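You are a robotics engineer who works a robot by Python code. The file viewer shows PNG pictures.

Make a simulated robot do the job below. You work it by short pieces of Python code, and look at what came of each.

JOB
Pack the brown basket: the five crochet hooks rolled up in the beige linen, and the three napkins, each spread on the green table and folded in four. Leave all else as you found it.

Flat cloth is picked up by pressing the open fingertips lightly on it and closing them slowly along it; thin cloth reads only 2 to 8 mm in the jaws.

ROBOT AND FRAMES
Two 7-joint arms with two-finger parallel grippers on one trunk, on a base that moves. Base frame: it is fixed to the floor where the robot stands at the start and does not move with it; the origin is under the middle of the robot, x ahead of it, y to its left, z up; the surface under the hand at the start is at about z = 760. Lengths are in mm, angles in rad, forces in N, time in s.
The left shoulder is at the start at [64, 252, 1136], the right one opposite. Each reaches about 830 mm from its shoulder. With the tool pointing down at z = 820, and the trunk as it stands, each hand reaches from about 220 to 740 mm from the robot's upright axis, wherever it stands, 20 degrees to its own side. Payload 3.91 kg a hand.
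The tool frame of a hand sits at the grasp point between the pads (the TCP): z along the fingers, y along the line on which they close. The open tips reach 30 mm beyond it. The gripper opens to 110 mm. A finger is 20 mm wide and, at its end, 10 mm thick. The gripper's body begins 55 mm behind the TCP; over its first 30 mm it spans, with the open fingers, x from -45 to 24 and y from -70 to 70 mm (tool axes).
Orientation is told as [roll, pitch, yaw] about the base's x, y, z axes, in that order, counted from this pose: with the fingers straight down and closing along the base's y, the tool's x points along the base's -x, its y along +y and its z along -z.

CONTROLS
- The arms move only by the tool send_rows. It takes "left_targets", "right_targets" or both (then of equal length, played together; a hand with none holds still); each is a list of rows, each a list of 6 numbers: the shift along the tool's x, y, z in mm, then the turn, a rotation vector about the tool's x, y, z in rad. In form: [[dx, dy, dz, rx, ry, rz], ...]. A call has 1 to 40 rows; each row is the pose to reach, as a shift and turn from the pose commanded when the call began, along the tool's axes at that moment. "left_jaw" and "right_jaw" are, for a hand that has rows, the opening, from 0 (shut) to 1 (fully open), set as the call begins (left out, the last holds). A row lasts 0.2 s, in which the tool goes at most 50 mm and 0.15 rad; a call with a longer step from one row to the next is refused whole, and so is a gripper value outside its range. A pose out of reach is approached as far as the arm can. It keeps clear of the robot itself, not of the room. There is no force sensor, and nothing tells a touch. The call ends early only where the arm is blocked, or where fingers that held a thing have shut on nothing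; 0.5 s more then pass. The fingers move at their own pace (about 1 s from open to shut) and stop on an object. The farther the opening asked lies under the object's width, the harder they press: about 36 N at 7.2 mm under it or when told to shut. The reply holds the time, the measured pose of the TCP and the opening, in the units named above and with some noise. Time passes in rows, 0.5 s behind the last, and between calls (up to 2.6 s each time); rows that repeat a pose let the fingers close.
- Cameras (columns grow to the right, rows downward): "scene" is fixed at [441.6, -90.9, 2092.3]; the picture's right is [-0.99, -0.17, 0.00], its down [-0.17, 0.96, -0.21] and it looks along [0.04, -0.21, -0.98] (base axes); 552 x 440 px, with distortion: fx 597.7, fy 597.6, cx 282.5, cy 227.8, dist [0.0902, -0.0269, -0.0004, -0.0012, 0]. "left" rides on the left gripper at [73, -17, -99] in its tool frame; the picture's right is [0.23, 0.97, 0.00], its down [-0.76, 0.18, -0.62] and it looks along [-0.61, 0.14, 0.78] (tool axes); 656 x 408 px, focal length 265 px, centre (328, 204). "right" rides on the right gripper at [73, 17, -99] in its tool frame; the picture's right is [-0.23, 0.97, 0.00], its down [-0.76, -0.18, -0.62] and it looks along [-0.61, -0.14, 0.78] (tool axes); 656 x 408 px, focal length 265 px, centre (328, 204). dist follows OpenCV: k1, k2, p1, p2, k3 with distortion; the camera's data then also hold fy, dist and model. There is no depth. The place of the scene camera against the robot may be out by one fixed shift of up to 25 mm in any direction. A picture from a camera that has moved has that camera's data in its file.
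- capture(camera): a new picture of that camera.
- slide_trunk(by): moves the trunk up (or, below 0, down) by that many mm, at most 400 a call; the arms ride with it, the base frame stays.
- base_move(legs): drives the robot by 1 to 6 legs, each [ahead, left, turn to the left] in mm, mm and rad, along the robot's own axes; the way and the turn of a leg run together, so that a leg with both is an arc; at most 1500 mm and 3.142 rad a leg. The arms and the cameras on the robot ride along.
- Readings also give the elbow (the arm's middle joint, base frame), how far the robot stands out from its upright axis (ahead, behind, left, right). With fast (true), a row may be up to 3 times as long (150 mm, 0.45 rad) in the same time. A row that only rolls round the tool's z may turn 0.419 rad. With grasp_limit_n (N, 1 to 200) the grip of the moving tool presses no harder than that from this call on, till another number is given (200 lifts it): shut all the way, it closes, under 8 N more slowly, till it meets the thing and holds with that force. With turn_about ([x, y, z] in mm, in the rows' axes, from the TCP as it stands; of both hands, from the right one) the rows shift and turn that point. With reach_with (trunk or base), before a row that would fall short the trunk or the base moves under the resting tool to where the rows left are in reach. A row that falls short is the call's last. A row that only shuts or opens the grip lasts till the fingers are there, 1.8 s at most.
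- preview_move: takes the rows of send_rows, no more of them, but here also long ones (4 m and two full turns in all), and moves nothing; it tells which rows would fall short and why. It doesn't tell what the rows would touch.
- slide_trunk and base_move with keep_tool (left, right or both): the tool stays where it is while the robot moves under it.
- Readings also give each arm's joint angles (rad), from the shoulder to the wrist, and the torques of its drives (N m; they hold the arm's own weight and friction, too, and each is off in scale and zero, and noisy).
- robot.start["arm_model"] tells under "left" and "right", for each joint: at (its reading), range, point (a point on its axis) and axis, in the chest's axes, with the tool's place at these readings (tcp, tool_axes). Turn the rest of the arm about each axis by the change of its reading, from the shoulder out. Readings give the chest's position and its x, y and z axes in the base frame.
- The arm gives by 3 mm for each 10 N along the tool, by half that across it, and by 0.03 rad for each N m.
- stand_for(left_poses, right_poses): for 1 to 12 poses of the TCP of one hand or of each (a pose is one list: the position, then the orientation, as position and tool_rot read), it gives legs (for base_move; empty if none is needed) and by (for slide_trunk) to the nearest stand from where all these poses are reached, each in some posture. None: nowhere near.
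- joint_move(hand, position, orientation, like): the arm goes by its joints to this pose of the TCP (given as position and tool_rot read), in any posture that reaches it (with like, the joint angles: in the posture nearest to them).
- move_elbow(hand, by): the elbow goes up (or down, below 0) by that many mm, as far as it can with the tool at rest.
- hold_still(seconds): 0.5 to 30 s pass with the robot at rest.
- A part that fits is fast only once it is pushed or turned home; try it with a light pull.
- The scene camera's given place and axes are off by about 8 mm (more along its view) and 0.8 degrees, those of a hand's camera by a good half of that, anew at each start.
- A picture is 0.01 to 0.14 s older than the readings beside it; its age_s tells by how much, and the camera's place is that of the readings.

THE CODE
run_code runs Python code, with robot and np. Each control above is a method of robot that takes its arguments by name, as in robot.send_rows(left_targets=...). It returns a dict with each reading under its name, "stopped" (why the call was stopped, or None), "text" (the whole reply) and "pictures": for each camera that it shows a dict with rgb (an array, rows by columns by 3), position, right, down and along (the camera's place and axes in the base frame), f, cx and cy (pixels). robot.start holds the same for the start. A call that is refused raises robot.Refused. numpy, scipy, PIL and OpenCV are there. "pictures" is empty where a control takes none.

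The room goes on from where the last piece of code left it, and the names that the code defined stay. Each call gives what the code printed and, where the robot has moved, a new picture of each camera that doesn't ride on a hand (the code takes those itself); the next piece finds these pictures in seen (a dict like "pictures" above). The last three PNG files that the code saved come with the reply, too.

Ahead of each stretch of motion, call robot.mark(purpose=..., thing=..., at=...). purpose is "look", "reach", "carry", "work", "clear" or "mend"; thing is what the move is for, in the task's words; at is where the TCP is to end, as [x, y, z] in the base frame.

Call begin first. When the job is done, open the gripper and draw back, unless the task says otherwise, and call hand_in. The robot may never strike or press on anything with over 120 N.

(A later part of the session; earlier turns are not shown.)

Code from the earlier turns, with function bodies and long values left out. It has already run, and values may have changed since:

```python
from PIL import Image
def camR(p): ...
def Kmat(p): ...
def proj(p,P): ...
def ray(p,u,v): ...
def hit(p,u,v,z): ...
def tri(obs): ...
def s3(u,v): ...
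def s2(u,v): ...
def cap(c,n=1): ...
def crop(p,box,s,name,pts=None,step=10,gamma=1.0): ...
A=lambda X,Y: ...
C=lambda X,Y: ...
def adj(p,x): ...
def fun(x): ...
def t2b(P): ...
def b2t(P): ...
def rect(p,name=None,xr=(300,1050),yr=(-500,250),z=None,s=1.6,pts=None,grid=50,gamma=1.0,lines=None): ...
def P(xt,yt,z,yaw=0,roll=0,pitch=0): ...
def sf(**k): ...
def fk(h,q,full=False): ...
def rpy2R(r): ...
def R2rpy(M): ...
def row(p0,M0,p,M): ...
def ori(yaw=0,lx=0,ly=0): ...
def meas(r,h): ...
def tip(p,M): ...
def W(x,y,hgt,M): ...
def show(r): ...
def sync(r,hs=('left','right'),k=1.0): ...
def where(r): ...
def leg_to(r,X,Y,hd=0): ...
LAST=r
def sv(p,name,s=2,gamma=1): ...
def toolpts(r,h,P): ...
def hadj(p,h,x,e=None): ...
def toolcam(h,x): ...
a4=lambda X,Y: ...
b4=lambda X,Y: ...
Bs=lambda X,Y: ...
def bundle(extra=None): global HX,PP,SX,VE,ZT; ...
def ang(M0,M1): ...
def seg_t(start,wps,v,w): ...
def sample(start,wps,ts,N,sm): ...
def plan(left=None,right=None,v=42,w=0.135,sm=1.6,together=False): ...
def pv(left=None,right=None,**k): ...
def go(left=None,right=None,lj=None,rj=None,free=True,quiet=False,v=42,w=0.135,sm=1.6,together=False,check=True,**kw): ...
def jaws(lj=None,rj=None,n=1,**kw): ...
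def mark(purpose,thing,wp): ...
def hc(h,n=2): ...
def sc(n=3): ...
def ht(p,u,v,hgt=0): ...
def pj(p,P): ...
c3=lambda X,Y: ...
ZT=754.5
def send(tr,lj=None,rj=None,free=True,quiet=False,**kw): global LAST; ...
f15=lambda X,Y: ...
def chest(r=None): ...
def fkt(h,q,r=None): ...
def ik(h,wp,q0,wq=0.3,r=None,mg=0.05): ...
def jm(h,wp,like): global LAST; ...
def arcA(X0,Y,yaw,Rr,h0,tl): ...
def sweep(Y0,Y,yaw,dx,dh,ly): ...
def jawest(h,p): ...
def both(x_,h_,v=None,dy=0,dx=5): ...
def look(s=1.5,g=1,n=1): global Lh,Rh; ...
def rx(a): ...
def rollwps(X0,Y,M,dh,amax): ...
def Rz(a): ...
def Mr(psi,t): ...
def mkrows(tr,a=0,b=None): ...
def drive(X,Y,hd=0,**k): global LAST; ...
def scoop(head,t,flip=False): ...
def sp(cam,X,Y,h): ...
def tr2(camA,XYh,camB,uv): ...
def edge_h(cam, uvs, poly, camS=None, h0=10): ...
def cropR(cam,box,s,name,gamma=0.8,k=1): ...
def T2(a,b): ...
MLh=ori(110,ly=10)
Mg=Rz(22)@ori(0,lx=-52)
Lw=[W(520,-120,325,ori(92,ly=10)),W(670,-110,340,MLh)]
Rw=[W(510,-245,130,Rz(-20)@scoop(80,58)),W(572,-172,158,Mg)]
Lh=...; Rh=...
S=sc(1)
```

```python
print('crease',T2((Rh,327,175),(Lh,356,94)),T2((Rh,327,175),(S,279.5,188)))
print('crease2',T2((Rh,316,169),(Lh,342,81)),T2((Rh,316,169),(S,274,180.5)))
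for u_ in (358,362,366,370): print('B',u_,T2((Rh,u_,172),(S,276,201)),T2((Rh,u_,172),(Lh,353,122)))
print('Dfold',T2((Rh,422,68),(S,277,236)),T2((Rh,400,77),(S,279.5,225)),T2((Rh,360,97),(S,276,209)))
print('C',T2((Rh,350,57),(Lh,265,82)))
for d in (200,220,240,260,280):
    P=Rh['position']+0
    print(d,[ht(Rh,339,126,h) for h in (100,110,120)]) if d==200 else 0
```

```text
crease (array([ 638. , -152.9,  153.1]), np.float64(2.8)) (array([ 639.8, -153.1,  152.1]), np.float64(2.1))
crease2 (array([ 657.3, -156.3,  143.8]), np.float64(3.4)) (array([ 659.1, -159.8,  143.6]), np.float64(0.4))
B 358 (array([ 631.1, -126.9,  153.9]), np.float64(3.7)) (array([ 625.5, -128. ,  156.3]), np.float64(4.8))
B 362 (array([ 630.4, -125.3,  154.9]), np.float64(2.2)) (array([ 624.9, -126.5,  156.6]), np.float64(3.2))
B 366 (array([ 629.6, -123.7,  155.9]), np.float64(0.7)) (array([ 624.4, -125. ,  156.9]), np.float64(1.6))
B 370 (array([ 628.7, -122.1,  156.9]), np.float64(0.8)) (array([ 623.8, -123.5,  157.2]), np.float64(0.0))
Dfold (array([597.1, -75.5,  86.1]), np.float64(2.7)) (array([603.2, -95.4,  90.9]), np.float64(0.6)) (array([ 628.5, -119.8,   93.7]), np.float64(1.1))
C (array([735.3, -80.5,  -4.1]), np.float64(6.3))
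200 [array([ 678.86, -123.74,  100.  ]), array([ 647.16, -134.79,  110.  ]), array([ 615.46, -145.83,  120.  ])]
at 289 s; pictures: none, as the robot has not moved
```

```python
hd=38; Mg=Rz(hd)@ori(0,lx=-78)
a=np.array([np.cos(np.radians(hd)),np.sin(np.radians(hd))]); n=np.array([a[1],-a[0]])
B=np.array([631,-122.5])
wp=W(*(B-32*a+25*n),170,Mg)
mark('mend','pink napkin',wp)
go(right=[wp],rj=60,v=25)
look(1.6,0.8,1)
crop(Rh,(240,20,460,270),4,'b.png',gamma=0.7)
crop(Lh,(250,20,480,200),4,'c.png',gamma=0.8)
```

```text
left tip [ 669.4 -110.   340.4] err [-0.7 -0.   0.4] w 2.0 elbow [ 460.  156. 1316.] q [ 2.65  0.16 -2.03  1.23  2.36 -1.36  2.81]
right tip [ 620.2 -161.9  169.7] err [-1.  -0.  -0.2] w 59.9 elbow [ 349. -583.  937.] q [ 1.12  0.76 -1.16  2.26 -0.15 -0.75  1.07]
at 291 s; pictures: scene, a.png, b.png, c.png
```

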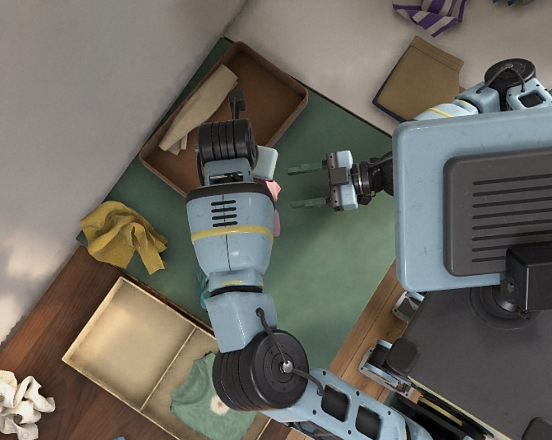

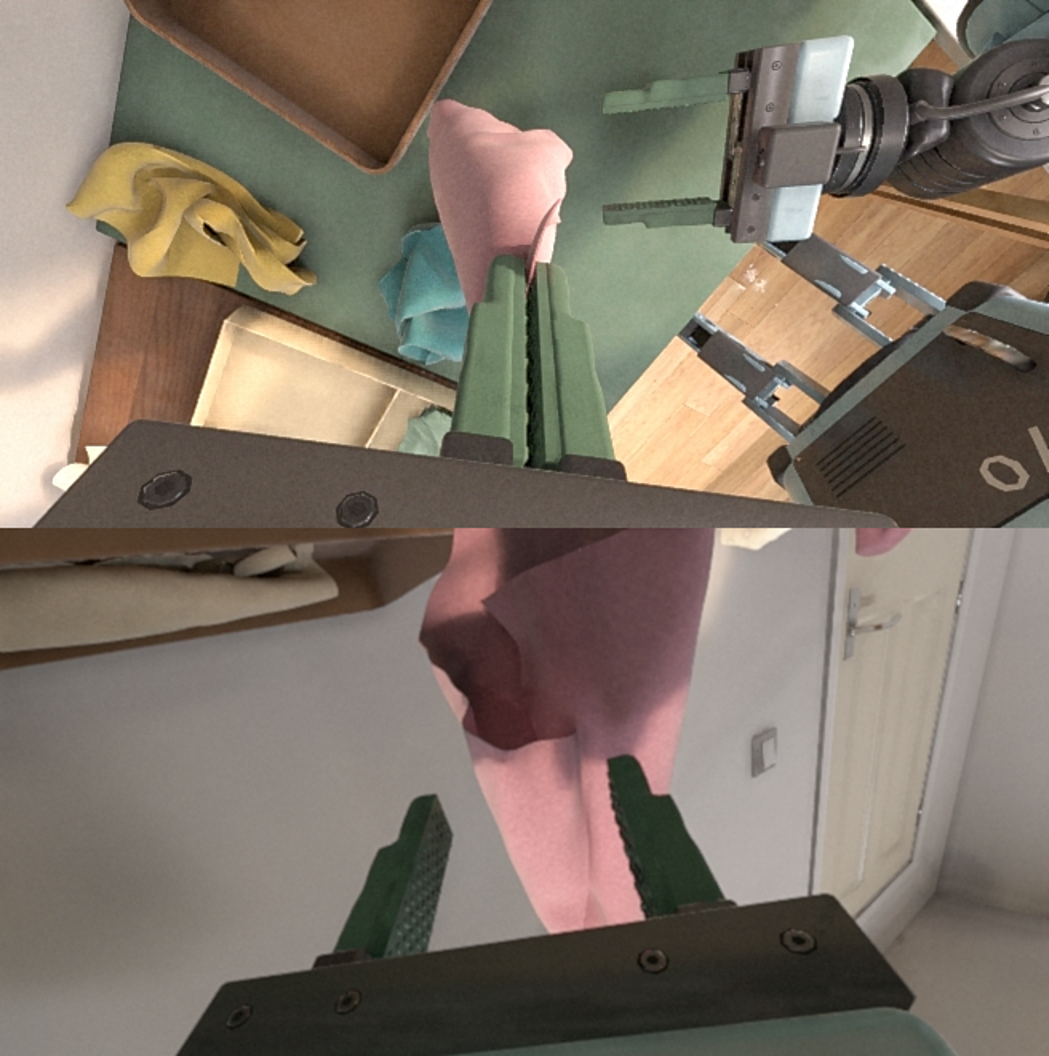

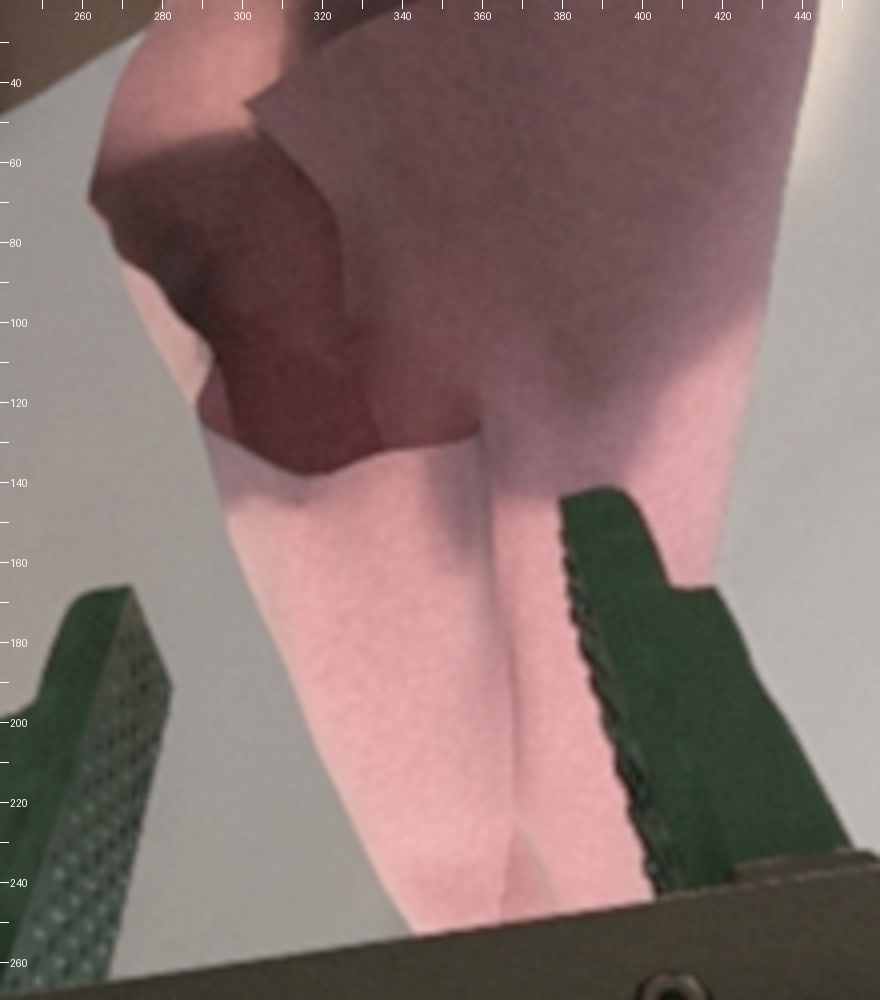

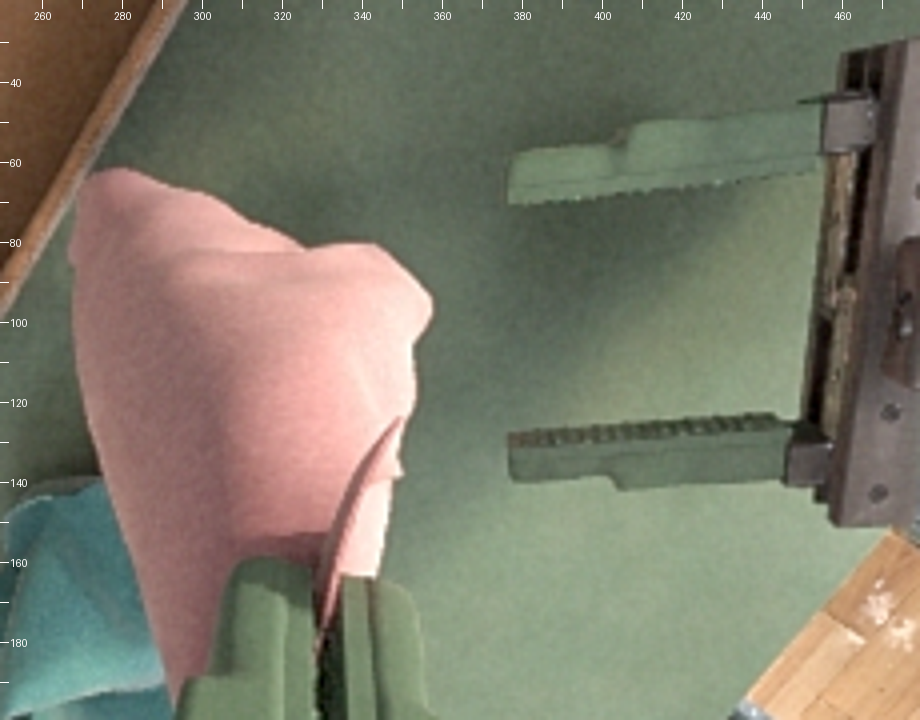

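```python
S=sc(1)
print('B',T2((Rh,360,127),(S,276,201)),T2((Rh,360,127),(Lh,353,122)),T2((Rh,360,127),(Lh,351,128)))
print('crease',T2((Rh,316,138),(Lh,357,96)),T2((Rh,316,138),(S,279.5,188)))
print('crease2',T2((Rh,289,124),(Lh,342,81)))
crop(S,(250,160,330,250),9,'b.png')
crop(Rh,(300,90,400,250),6,'a.png',gamma=0.9)
```

```text
B (array([ 630.1, -124.1,  155.8]), np.float64(1.3)) (array([ 625.7, -125.6,  156.1]), np.float64(3.0)) (array([ 626.5, -121.1,  157.6]), np.float64(6.1))
crease (array([ 637.4, -151.6,  155.4]), np.float64(3.1)) (array([ 639.5, -152. ,  154.8]), np.float64(1.7))
crease2 (array([ 658.5, -156.2,  145.3]), np.float64(3.7))
at 291 s; pictures: b.png, a.png
```

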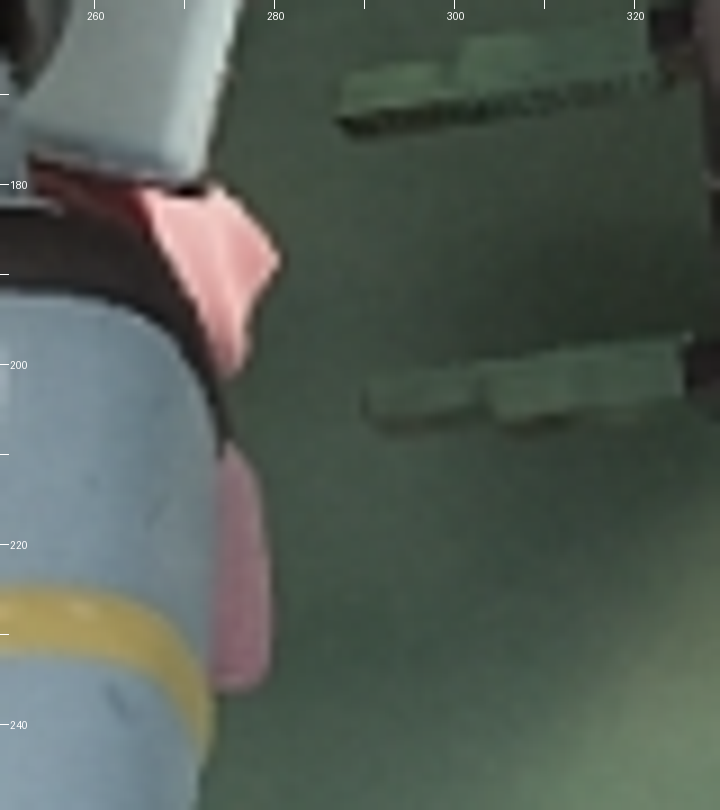

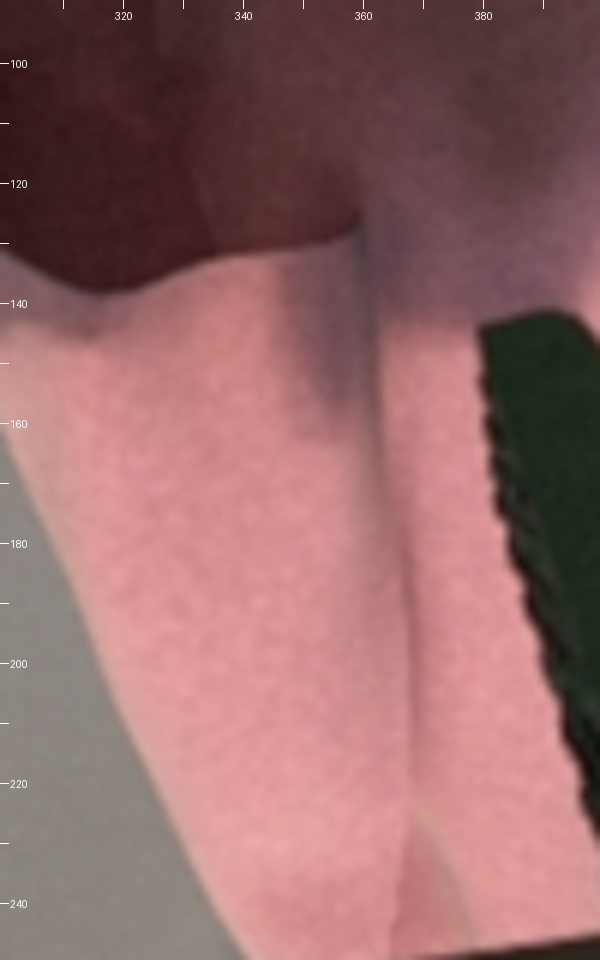

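```python
B=np.array([631.5,-123.5])
wp=W(*(B+13*a+26*n),168,Mg)
mark('mend','pink napkin',wp)
go(right=[(*wp,9)],quiet=True)
go(right=[(*W(*(B+15*a+21*n),168,Mg),0.7)],rj=26,grasp_limit_n=7)
look(1.6,0.8,1)
crop(Rh,(240,60,420,270),4,'b.png',gamma=0.7)
crop(Lh,(250,20,480,200),4,'c.png',gamma=0.8)
```

```text
left tip [ 669.4 -110.1  340.3] err [-0.6 -0.1  0.3] w 2.0 elbow [ 460.  156. 1316.] q [ 2.65  0.16 -2.03  1.23  2.36 -1.36  2.81]
right tip [ 656.  -130.7  167.9] err [-0.2  0.  -0. ] w 26.0 elbow [ 377. -550.  931.] q [ 1.19  0.64 -1.18  2.12 -0.1  -0.73  1.03]
at 299 s; pictures: scene, a.png, b.png, c.png
```

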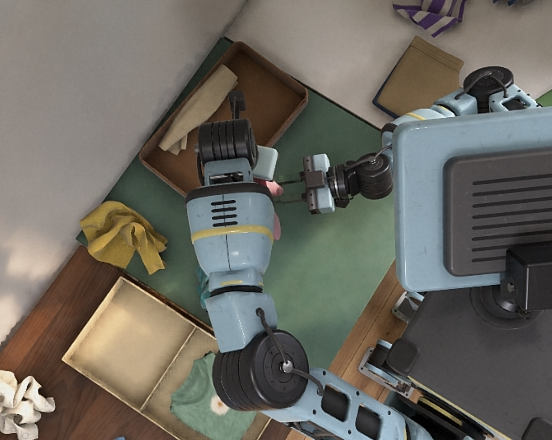

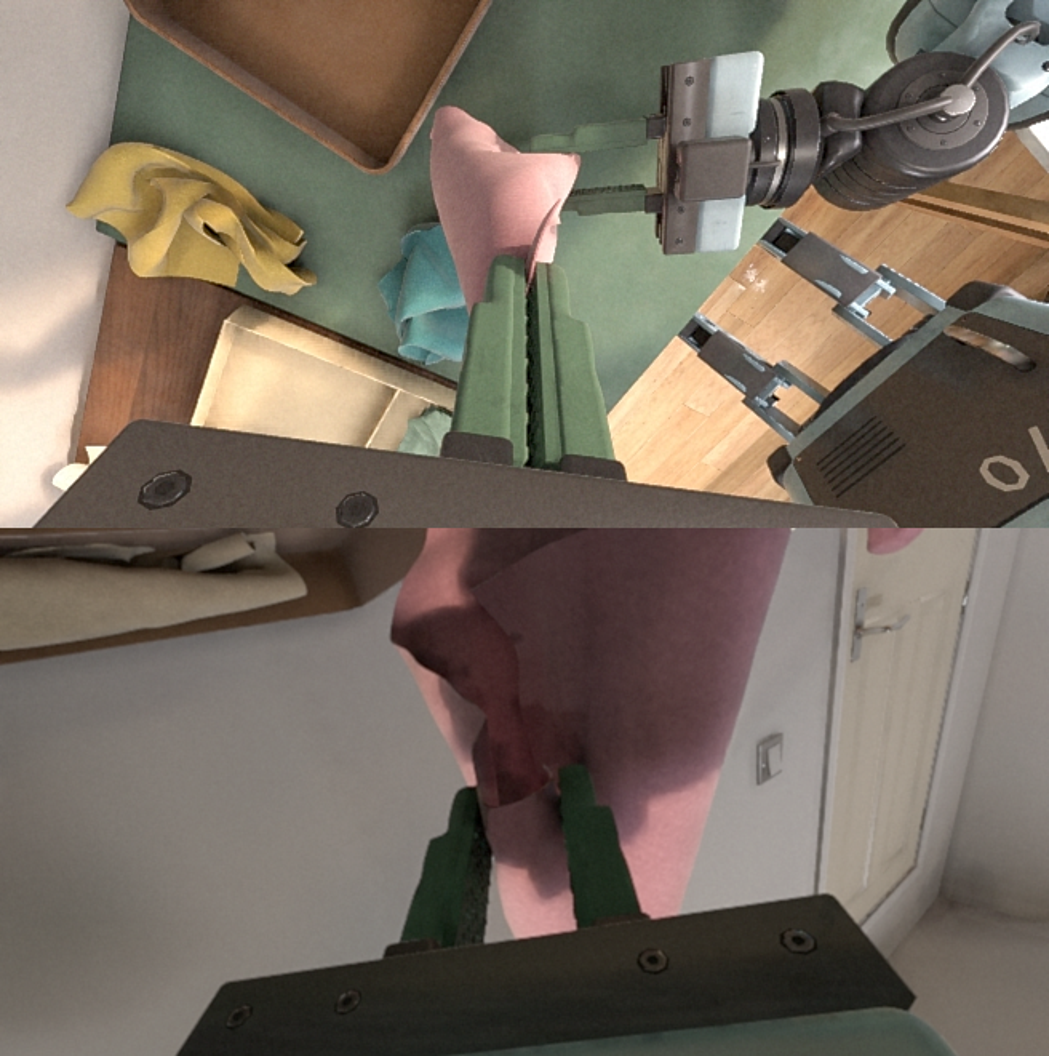

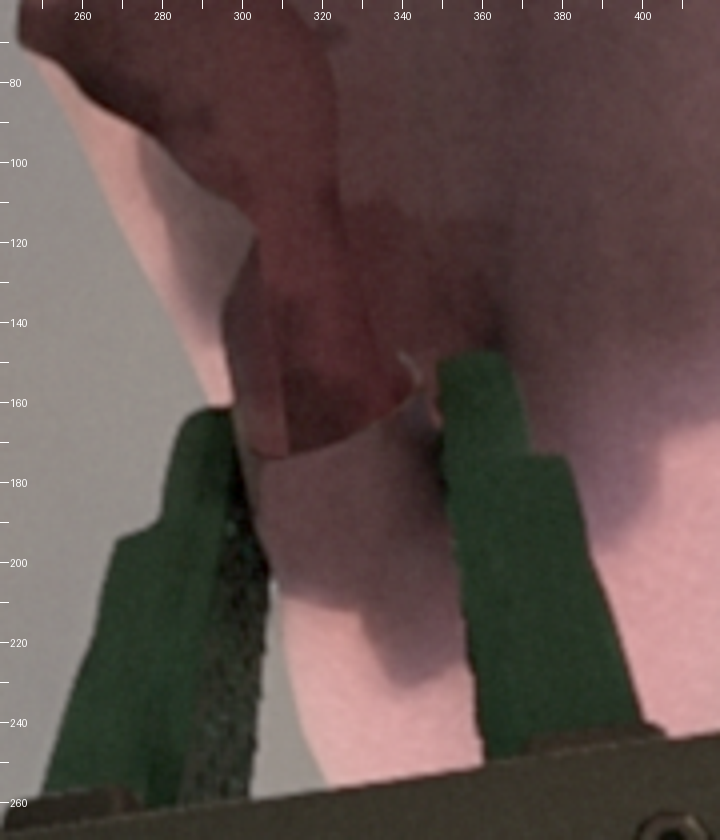

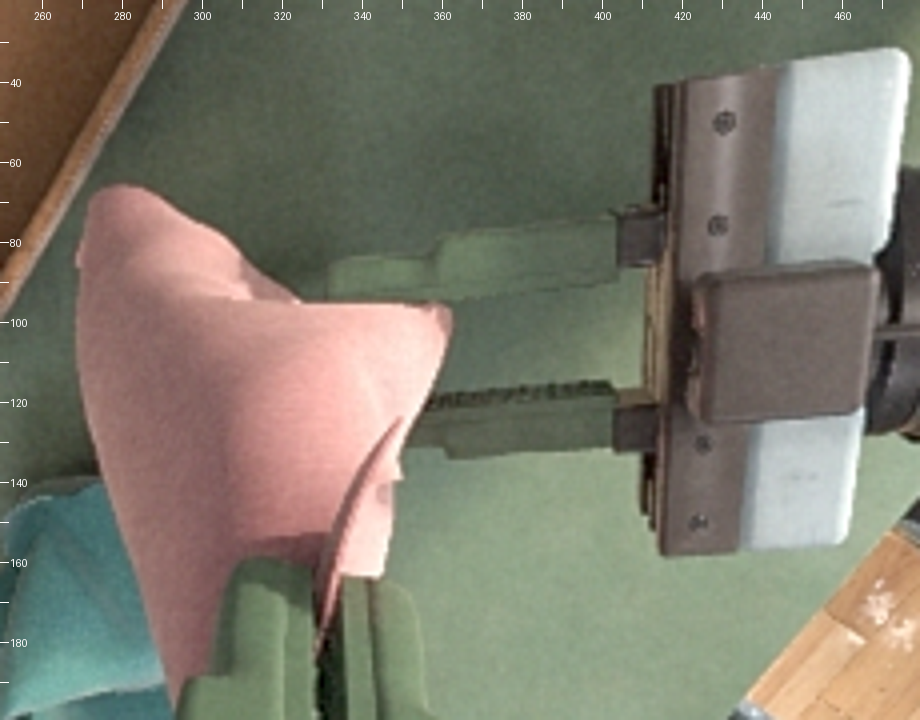

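```python
go(right=[(*W(*(B+12*a+24*n),168,Mg),0.6)],rj=0,grasp_limit_n=7,quiet=True)
jaws(None,0,n=1,grasp_limit_n=25)
look(1.6,0.8,1)
crop(Rh,(240,60,420,270),4,'b.png',gamma=0.7)
```

```text
left tip [ 669.4 -110.1  340.3] err [-0.6 -0.1  0.3] w 2.0 elbow [ 460.  156. 1316.] q [ 2.65  0.16 -2.03  1.23  2.36 -1.36  2.81]
right tip [ 655.  -134.9  167.9] err [-0.6  0.  -0. ] w 2.2 elbow [ 375. -554.  932.] q [ 1.19  0.65 -1.17  2.13 -0.09 -0.72  1.03]
at 304 s; pictures: scene, a.png, b.png
```

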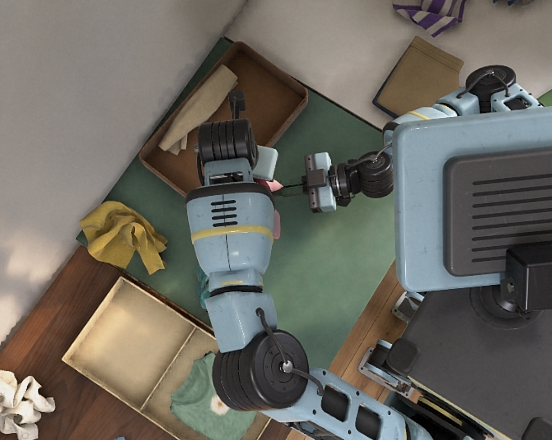

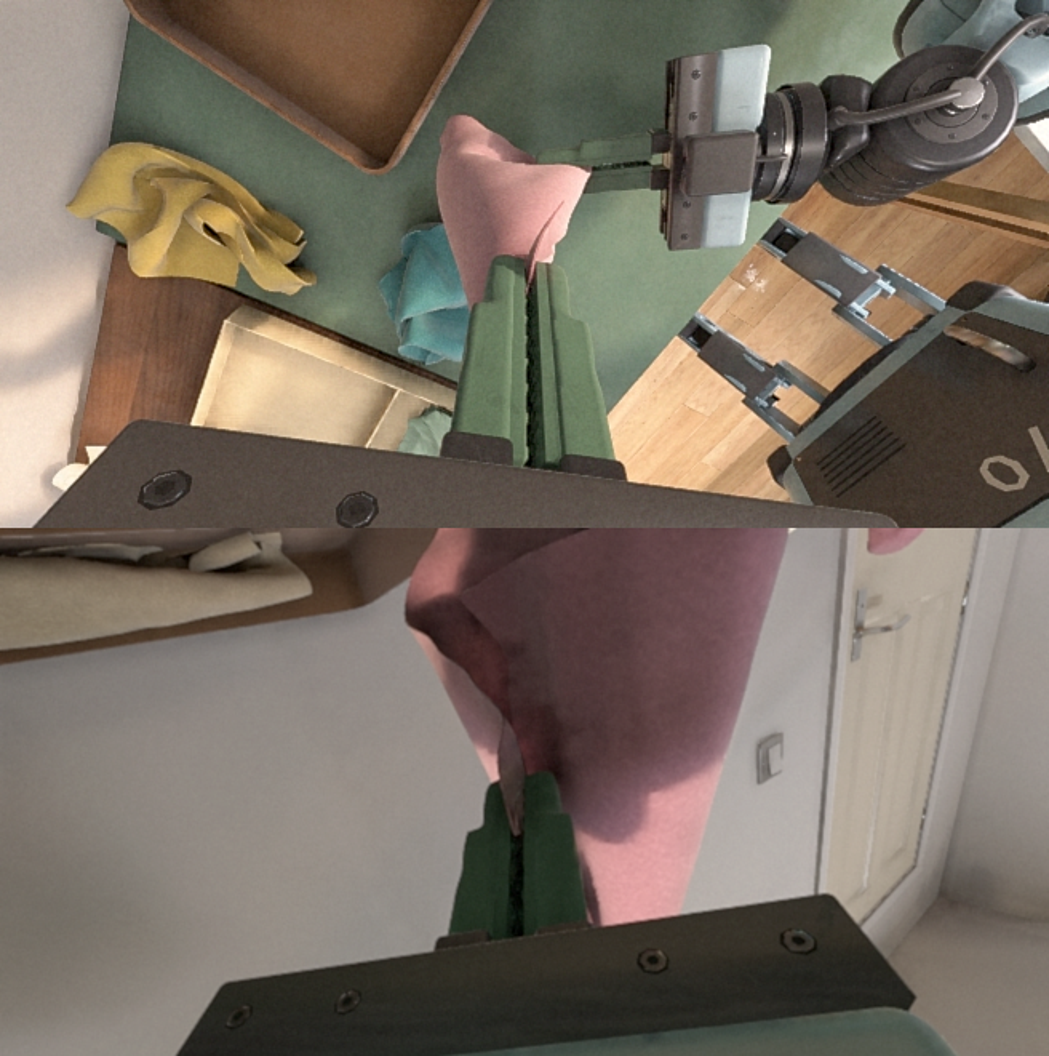

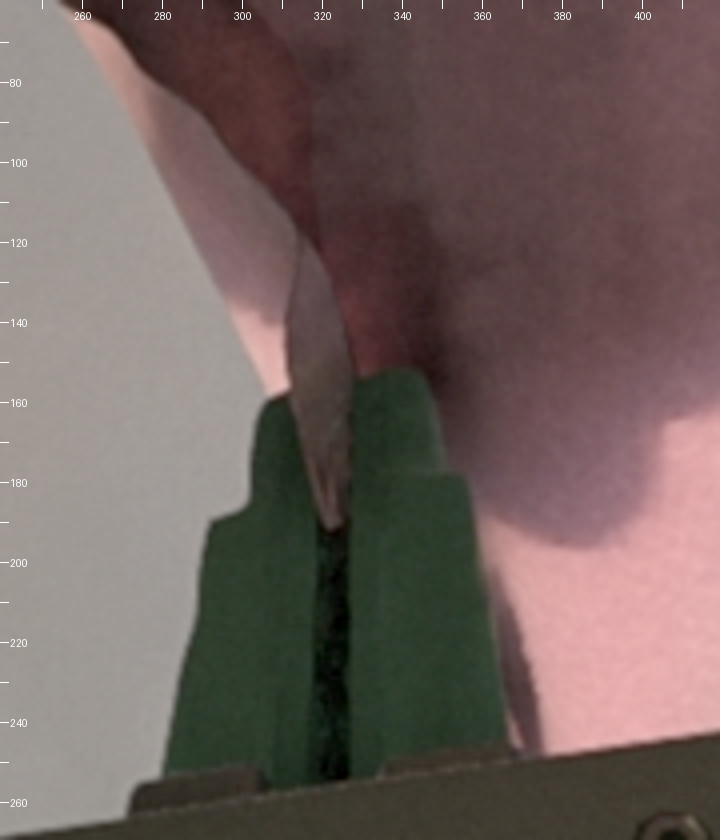

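```python
ML=ori(90,ly=12); MR=ori(90,ly=-20)
Lw=[W(635,-115,312,ori(103,ly=10)),W(590,-125,285,ori(95,ly=12)),W(560,-130,275,ML)]
Rw=[W(610,-225,190,Rz(55)@ori(0,lx=-62)),W(585,-280,235,Rz(35)@Rz(35)@ori(0,lx=-40)),W(565,-304,277,MR)]
print(np.round(MR,2),np.round(Rz(90)@ori(0,lx=-20),2))
tr=plan(Lw,Rw,28,0.135,1.6,True)
print(type(tr),[ (k,len(v)) for k,v in tr.items()])
for (pl,Ml),(pr,Mr) in zip(tr['left'],tr['right']):
    print(np.round(np.linalg.norm(tip(pl,Ml)+[5,-6,3]-tip(pr,Mr))),end=' ')
pv(Lw,Rw)
```

```text
[[-0.   -1.    0.  ]
 [-0.94  0.    0.34]
 [-0.34  0.   -0.94]] [[-0.   -1.    0.  ]
 [-0.94  0.    0.34]
 [-0.34  0.   -0.94]]
<class 'dict'> [('left', 13), ('right', 13)]
175.0 167.0 163.0 163.0 163.0 157.0 155.0 157.0 158.0 160.0 163.0 167.0 168.0 12 rows: every row is in reach
at 304 s; pictures: scene
```

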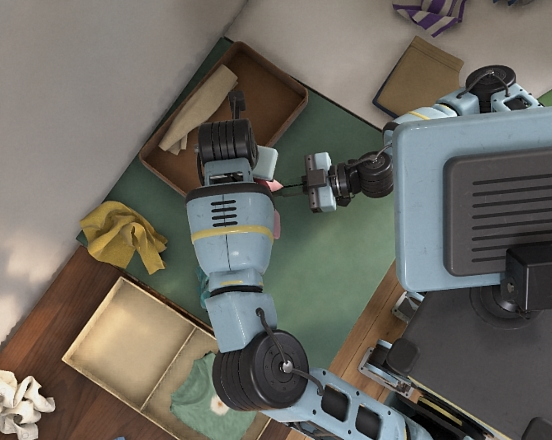

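```python
mark('work','pink napkin',Rw[-1])
go(Lw,Rw,v=28,together=True)
look(1.6,0.8,1)
sv(Rh,'b.png',1.6,0.8)
```

```text
left tip [ 559.7 -131.2  275.9] err [-0.4 -0.9  0.9] w 2.0 elbow [ 448.  193. 1326.] q [ 2.69  0.27 -2.02  1.79  2.24 -1.04  2.81]
right tip [ 564.3 -303.1  277.1] err [-0.7  0.9  0.1] w 2.2 elbow [ 387. -629. 1203.] q [ 2.36  0.96 -1.65  2.    2.   -1.36 -0.54]
at 308 s; pictures: scene, a.png, b.png
```

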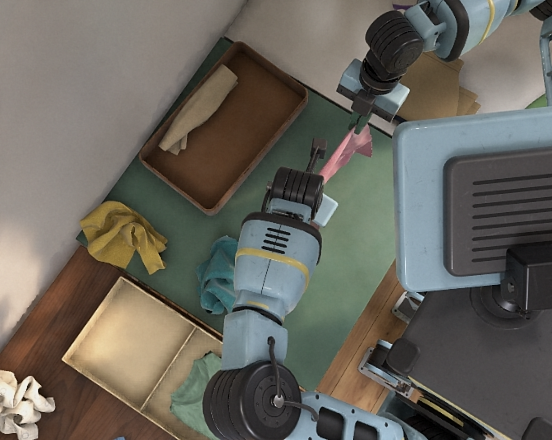

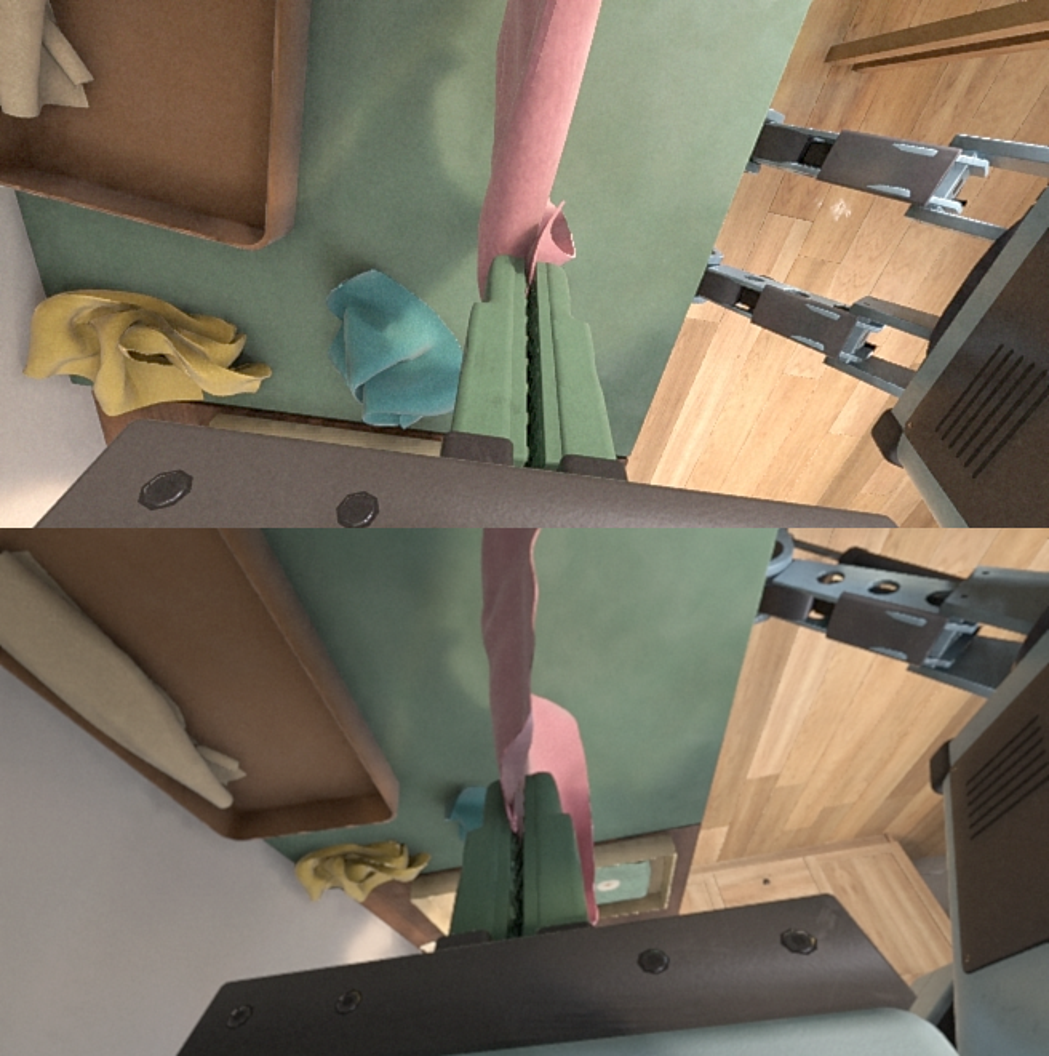

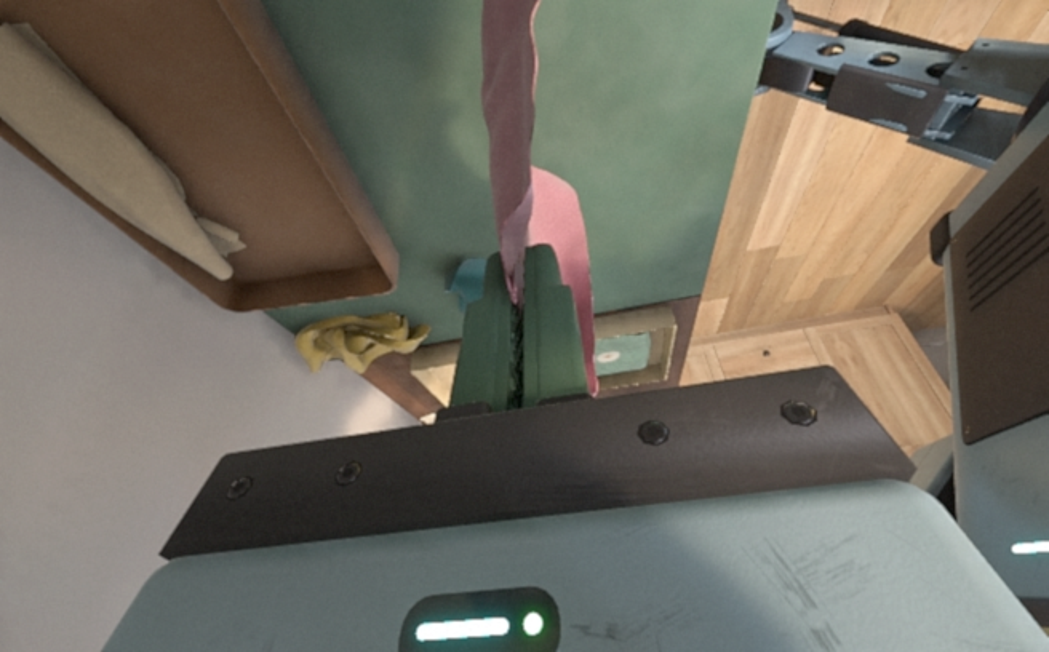

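```python
S=sc(2); crop(S,(300,100,400,200),9,'a.png')
look(1.6,0.8,1)
crop(Lh,(280,0,420,200),5,'b.png',gamma=0.8)
crop(Rh,(280,0,420,260),4,'c.png',gamma=0.8)
crop(S,(300,100,400,200),9,'a.png')
```

```text
at 308 s; pictures: b.png, c.png, a.png
```

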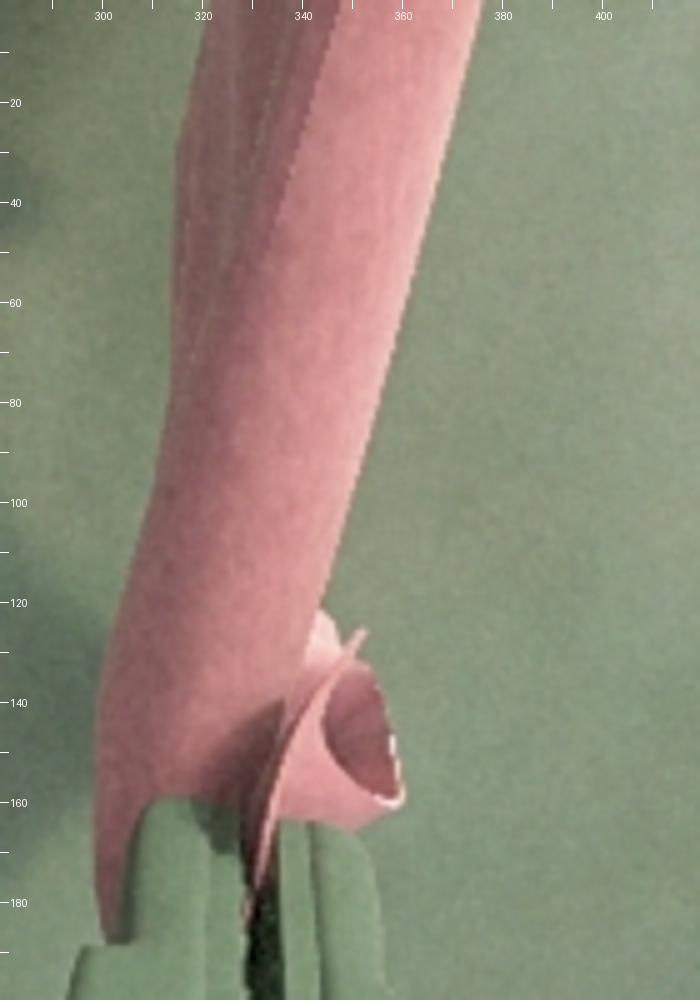

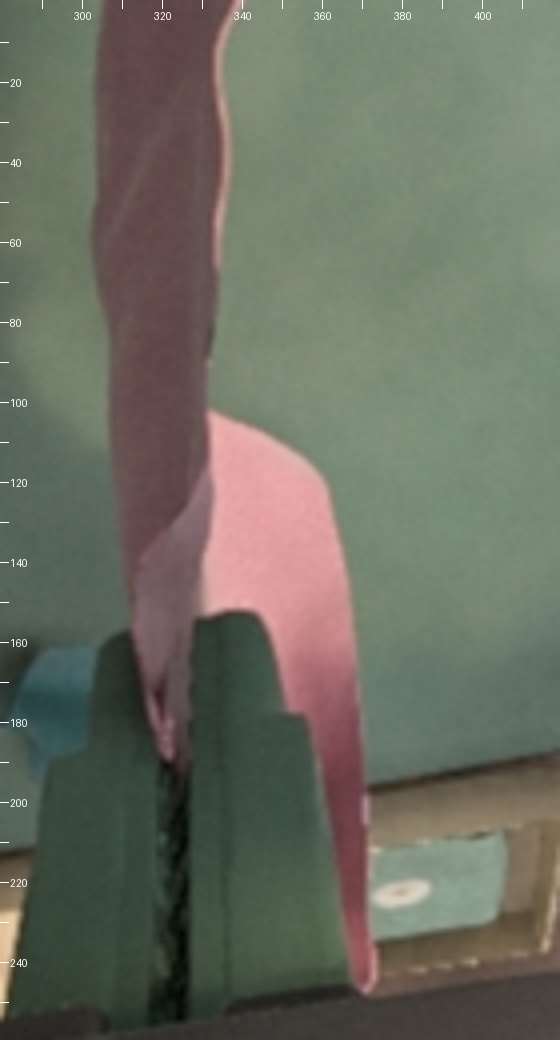

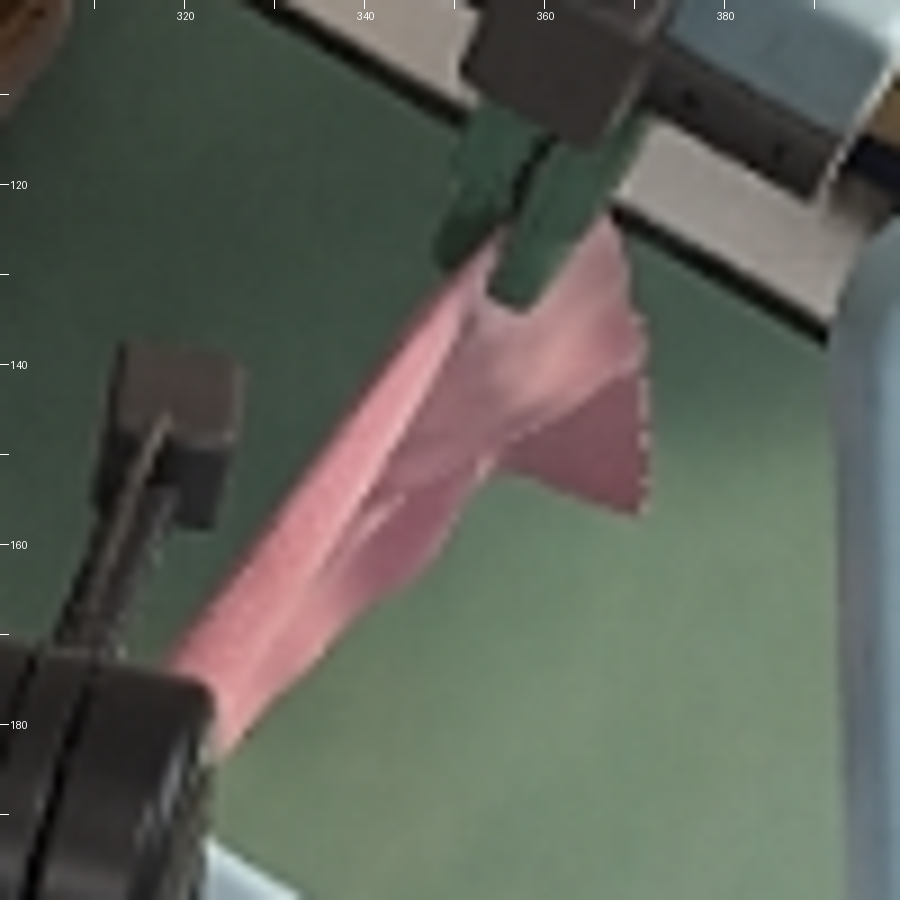

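```python
ML=ori(88,lx=28,ly=12); MR=ori(90,lx=28,ly=-16)
yl,yr=-118,-296
Lw=[W(420,yl,245,ML),W(425,yl,205,ML),W(520,yl,112,ML),W(600,yl,35,ML),W(645,yl,16,ML)]
Rw=[W(425,yr,247,MR),W(430,yr,207,MR),W(525,yr,114,MR),W(605,yr,38,MR),W(650,yr,19,MR)]
pv(Lw,Rw)
print(ik('left',Lw[0],np.array(LAST['left_joint angles'])),ik('left',Lw[-1],np.array(LAST['left_joint angles'])))
```

```text
14 rows: every row is in reach
(array([ 2.54,  0.34, -1.94,  1.98,  2.51, -1.12,  2.79]), np.float64(0.00012474688380184973)) (array([ 1.88, -0.07, -2.04,  0.61,  2.32, -1.47,  2.08]), np.float64(0.003702649407968554))
at 308 s; pictures: scene
```

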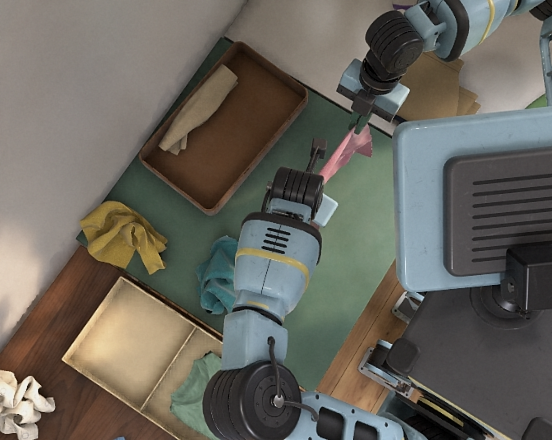

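```python
ML=ori(88,lx=26,ly=12); MR=ori(90,lx=26,ly=-16)
ML2=ori(88,lx=21,ly=10); MR2=ori(90,lx=21,ly=-12)
yl,yr=-118,-293
Lw=[W(415,yl,248,ML),W(420,yl,205,ML),W(510,yl,115,ML),W(590,yl,38,ML2),(*W(637,yl,15,ML2),16)]
Rw=[W(420,yr,250,MR),W(425,yr,207,MR),W(515,yr,117,MR),W(595,yr,41,MR2),(*W(642,yr,18,MR2),16)]
mark('work','pink napkin',Rw[-1])
go(Lw,Rw,v=24,together=True)
look(1.6,0.8,1)
S=sc(2)
rect(S,'b.png',xr=(380,740),yr=(-400,-20),z=ZT+5,s=2.6,grid=50,gamma=0.8)
```

```text
left tip [ 636.2 -118.3   15.4] err [-0.7 -0.3  0.3] w 2.0 elbow [ 512.  111. 1102.] q [ 1.98  0.02 -2.12  0.94  2.29 -1.25  2.23]
right tip [ 641.4 -292.5   18.4] err [-0.6  0.5  0.3] w 2.2 elbow [ 484. -504. 1084.] q [ 1.89  0.49 -1.85  1.19  1.99 -1.36 -0.97]
at 314 s; pictures: scene, a.png, b.png
```

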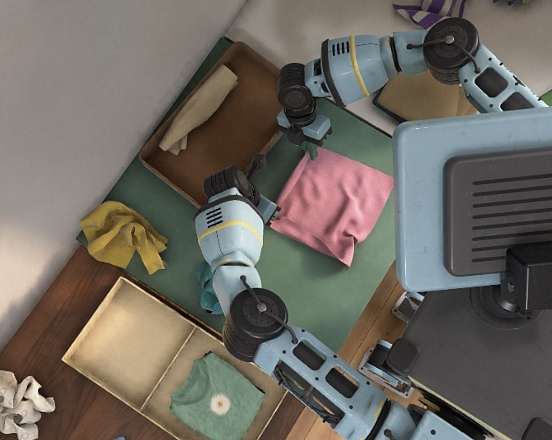

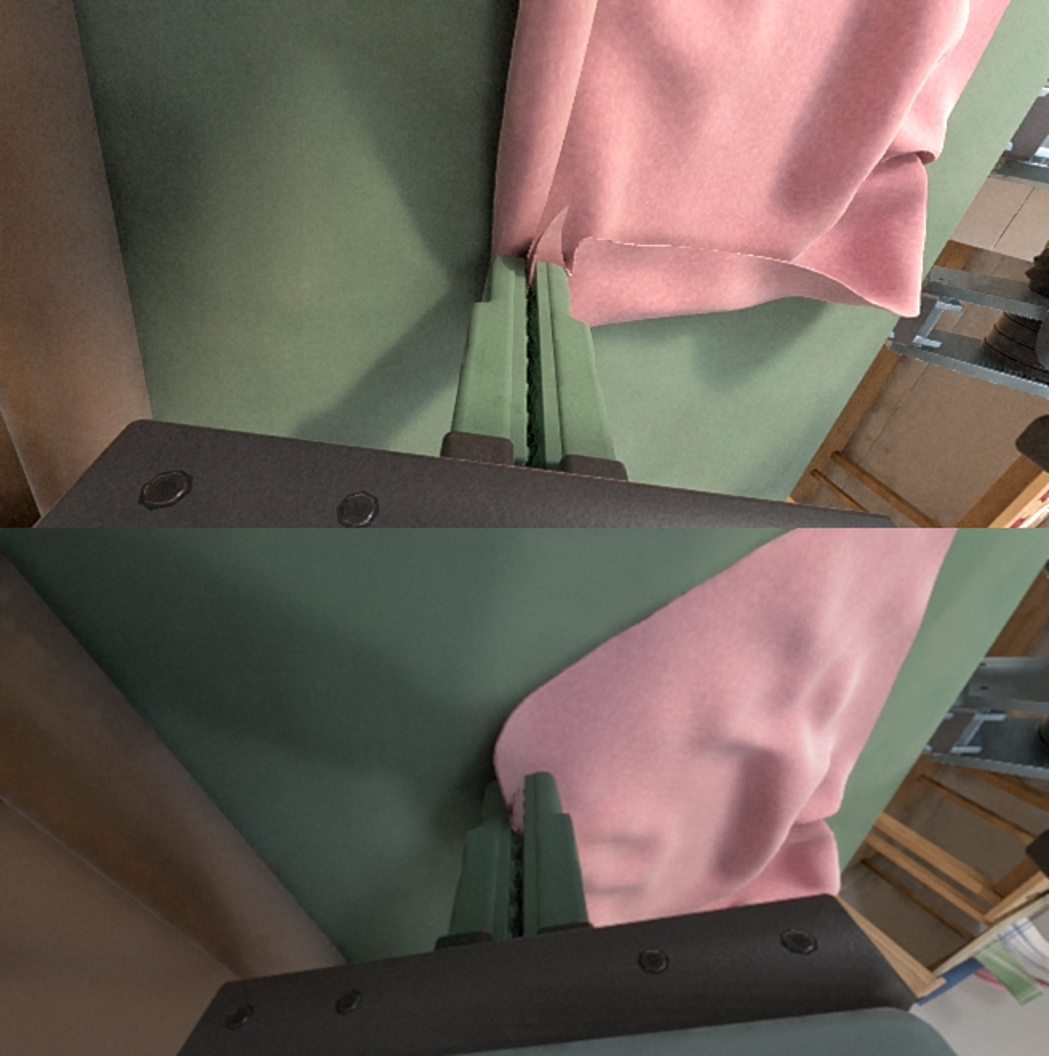

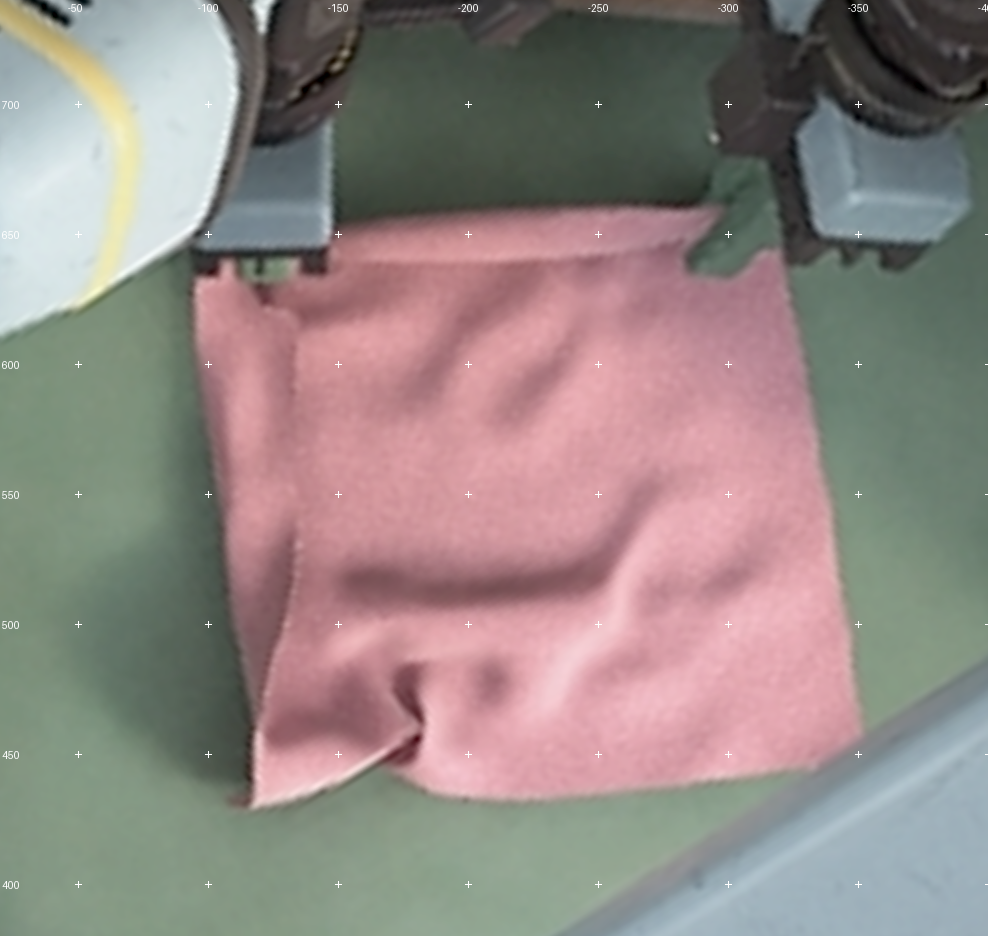

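```python
ML3=ori(88,lx=0,ly=10); MR3=ori(90,lx=0,ly=-10)
mark('clear','pink napkin',W(690,-300,60,MR3))
go([(*W(641,-116,15,ori(88,lx=14,ly=10)),2)],[(*W(646,-293,17,ori(90,lx=14,ly=-10)),2)],lj=22,rj=22,together=True,w=0.04,quiet=True)
go([(*W(668,-98,13,ML3),8),(*W(690,-80,16,ML3),10),W(690,-80,75,ML3)],[(*W(675,-295,14,MR3),8),(*W(700,-298,16,MR3),10),W(695,-300,75,MR3)],together=True)
look(1.6,0.8,1)
S=sc(2)
rect(S,'b.png',xr=(380,740),yr=(-400,-20),z=ZT+5,s=2.6,grid=50,gamma=0.8)
```

```text
left tip [689.4 -80.   75.2] err [-0.6 -0.   0.3] w 22.0 elbow [ 509.  172. 1178.] q [ 2.22  0.2  -2.16  1.31  2.04 -0.95  2.44]
right tip [ 694.6 -300.2   75.4] err [-0.3 -0.3  0.4] w 22.3 elbow [ 473. -536. 1132.] q [ 2.06  0.59 -1.88  1.43  1.76 -1.15 -0.79]
at 318 s; pictures: scene, a.png, b.png
```

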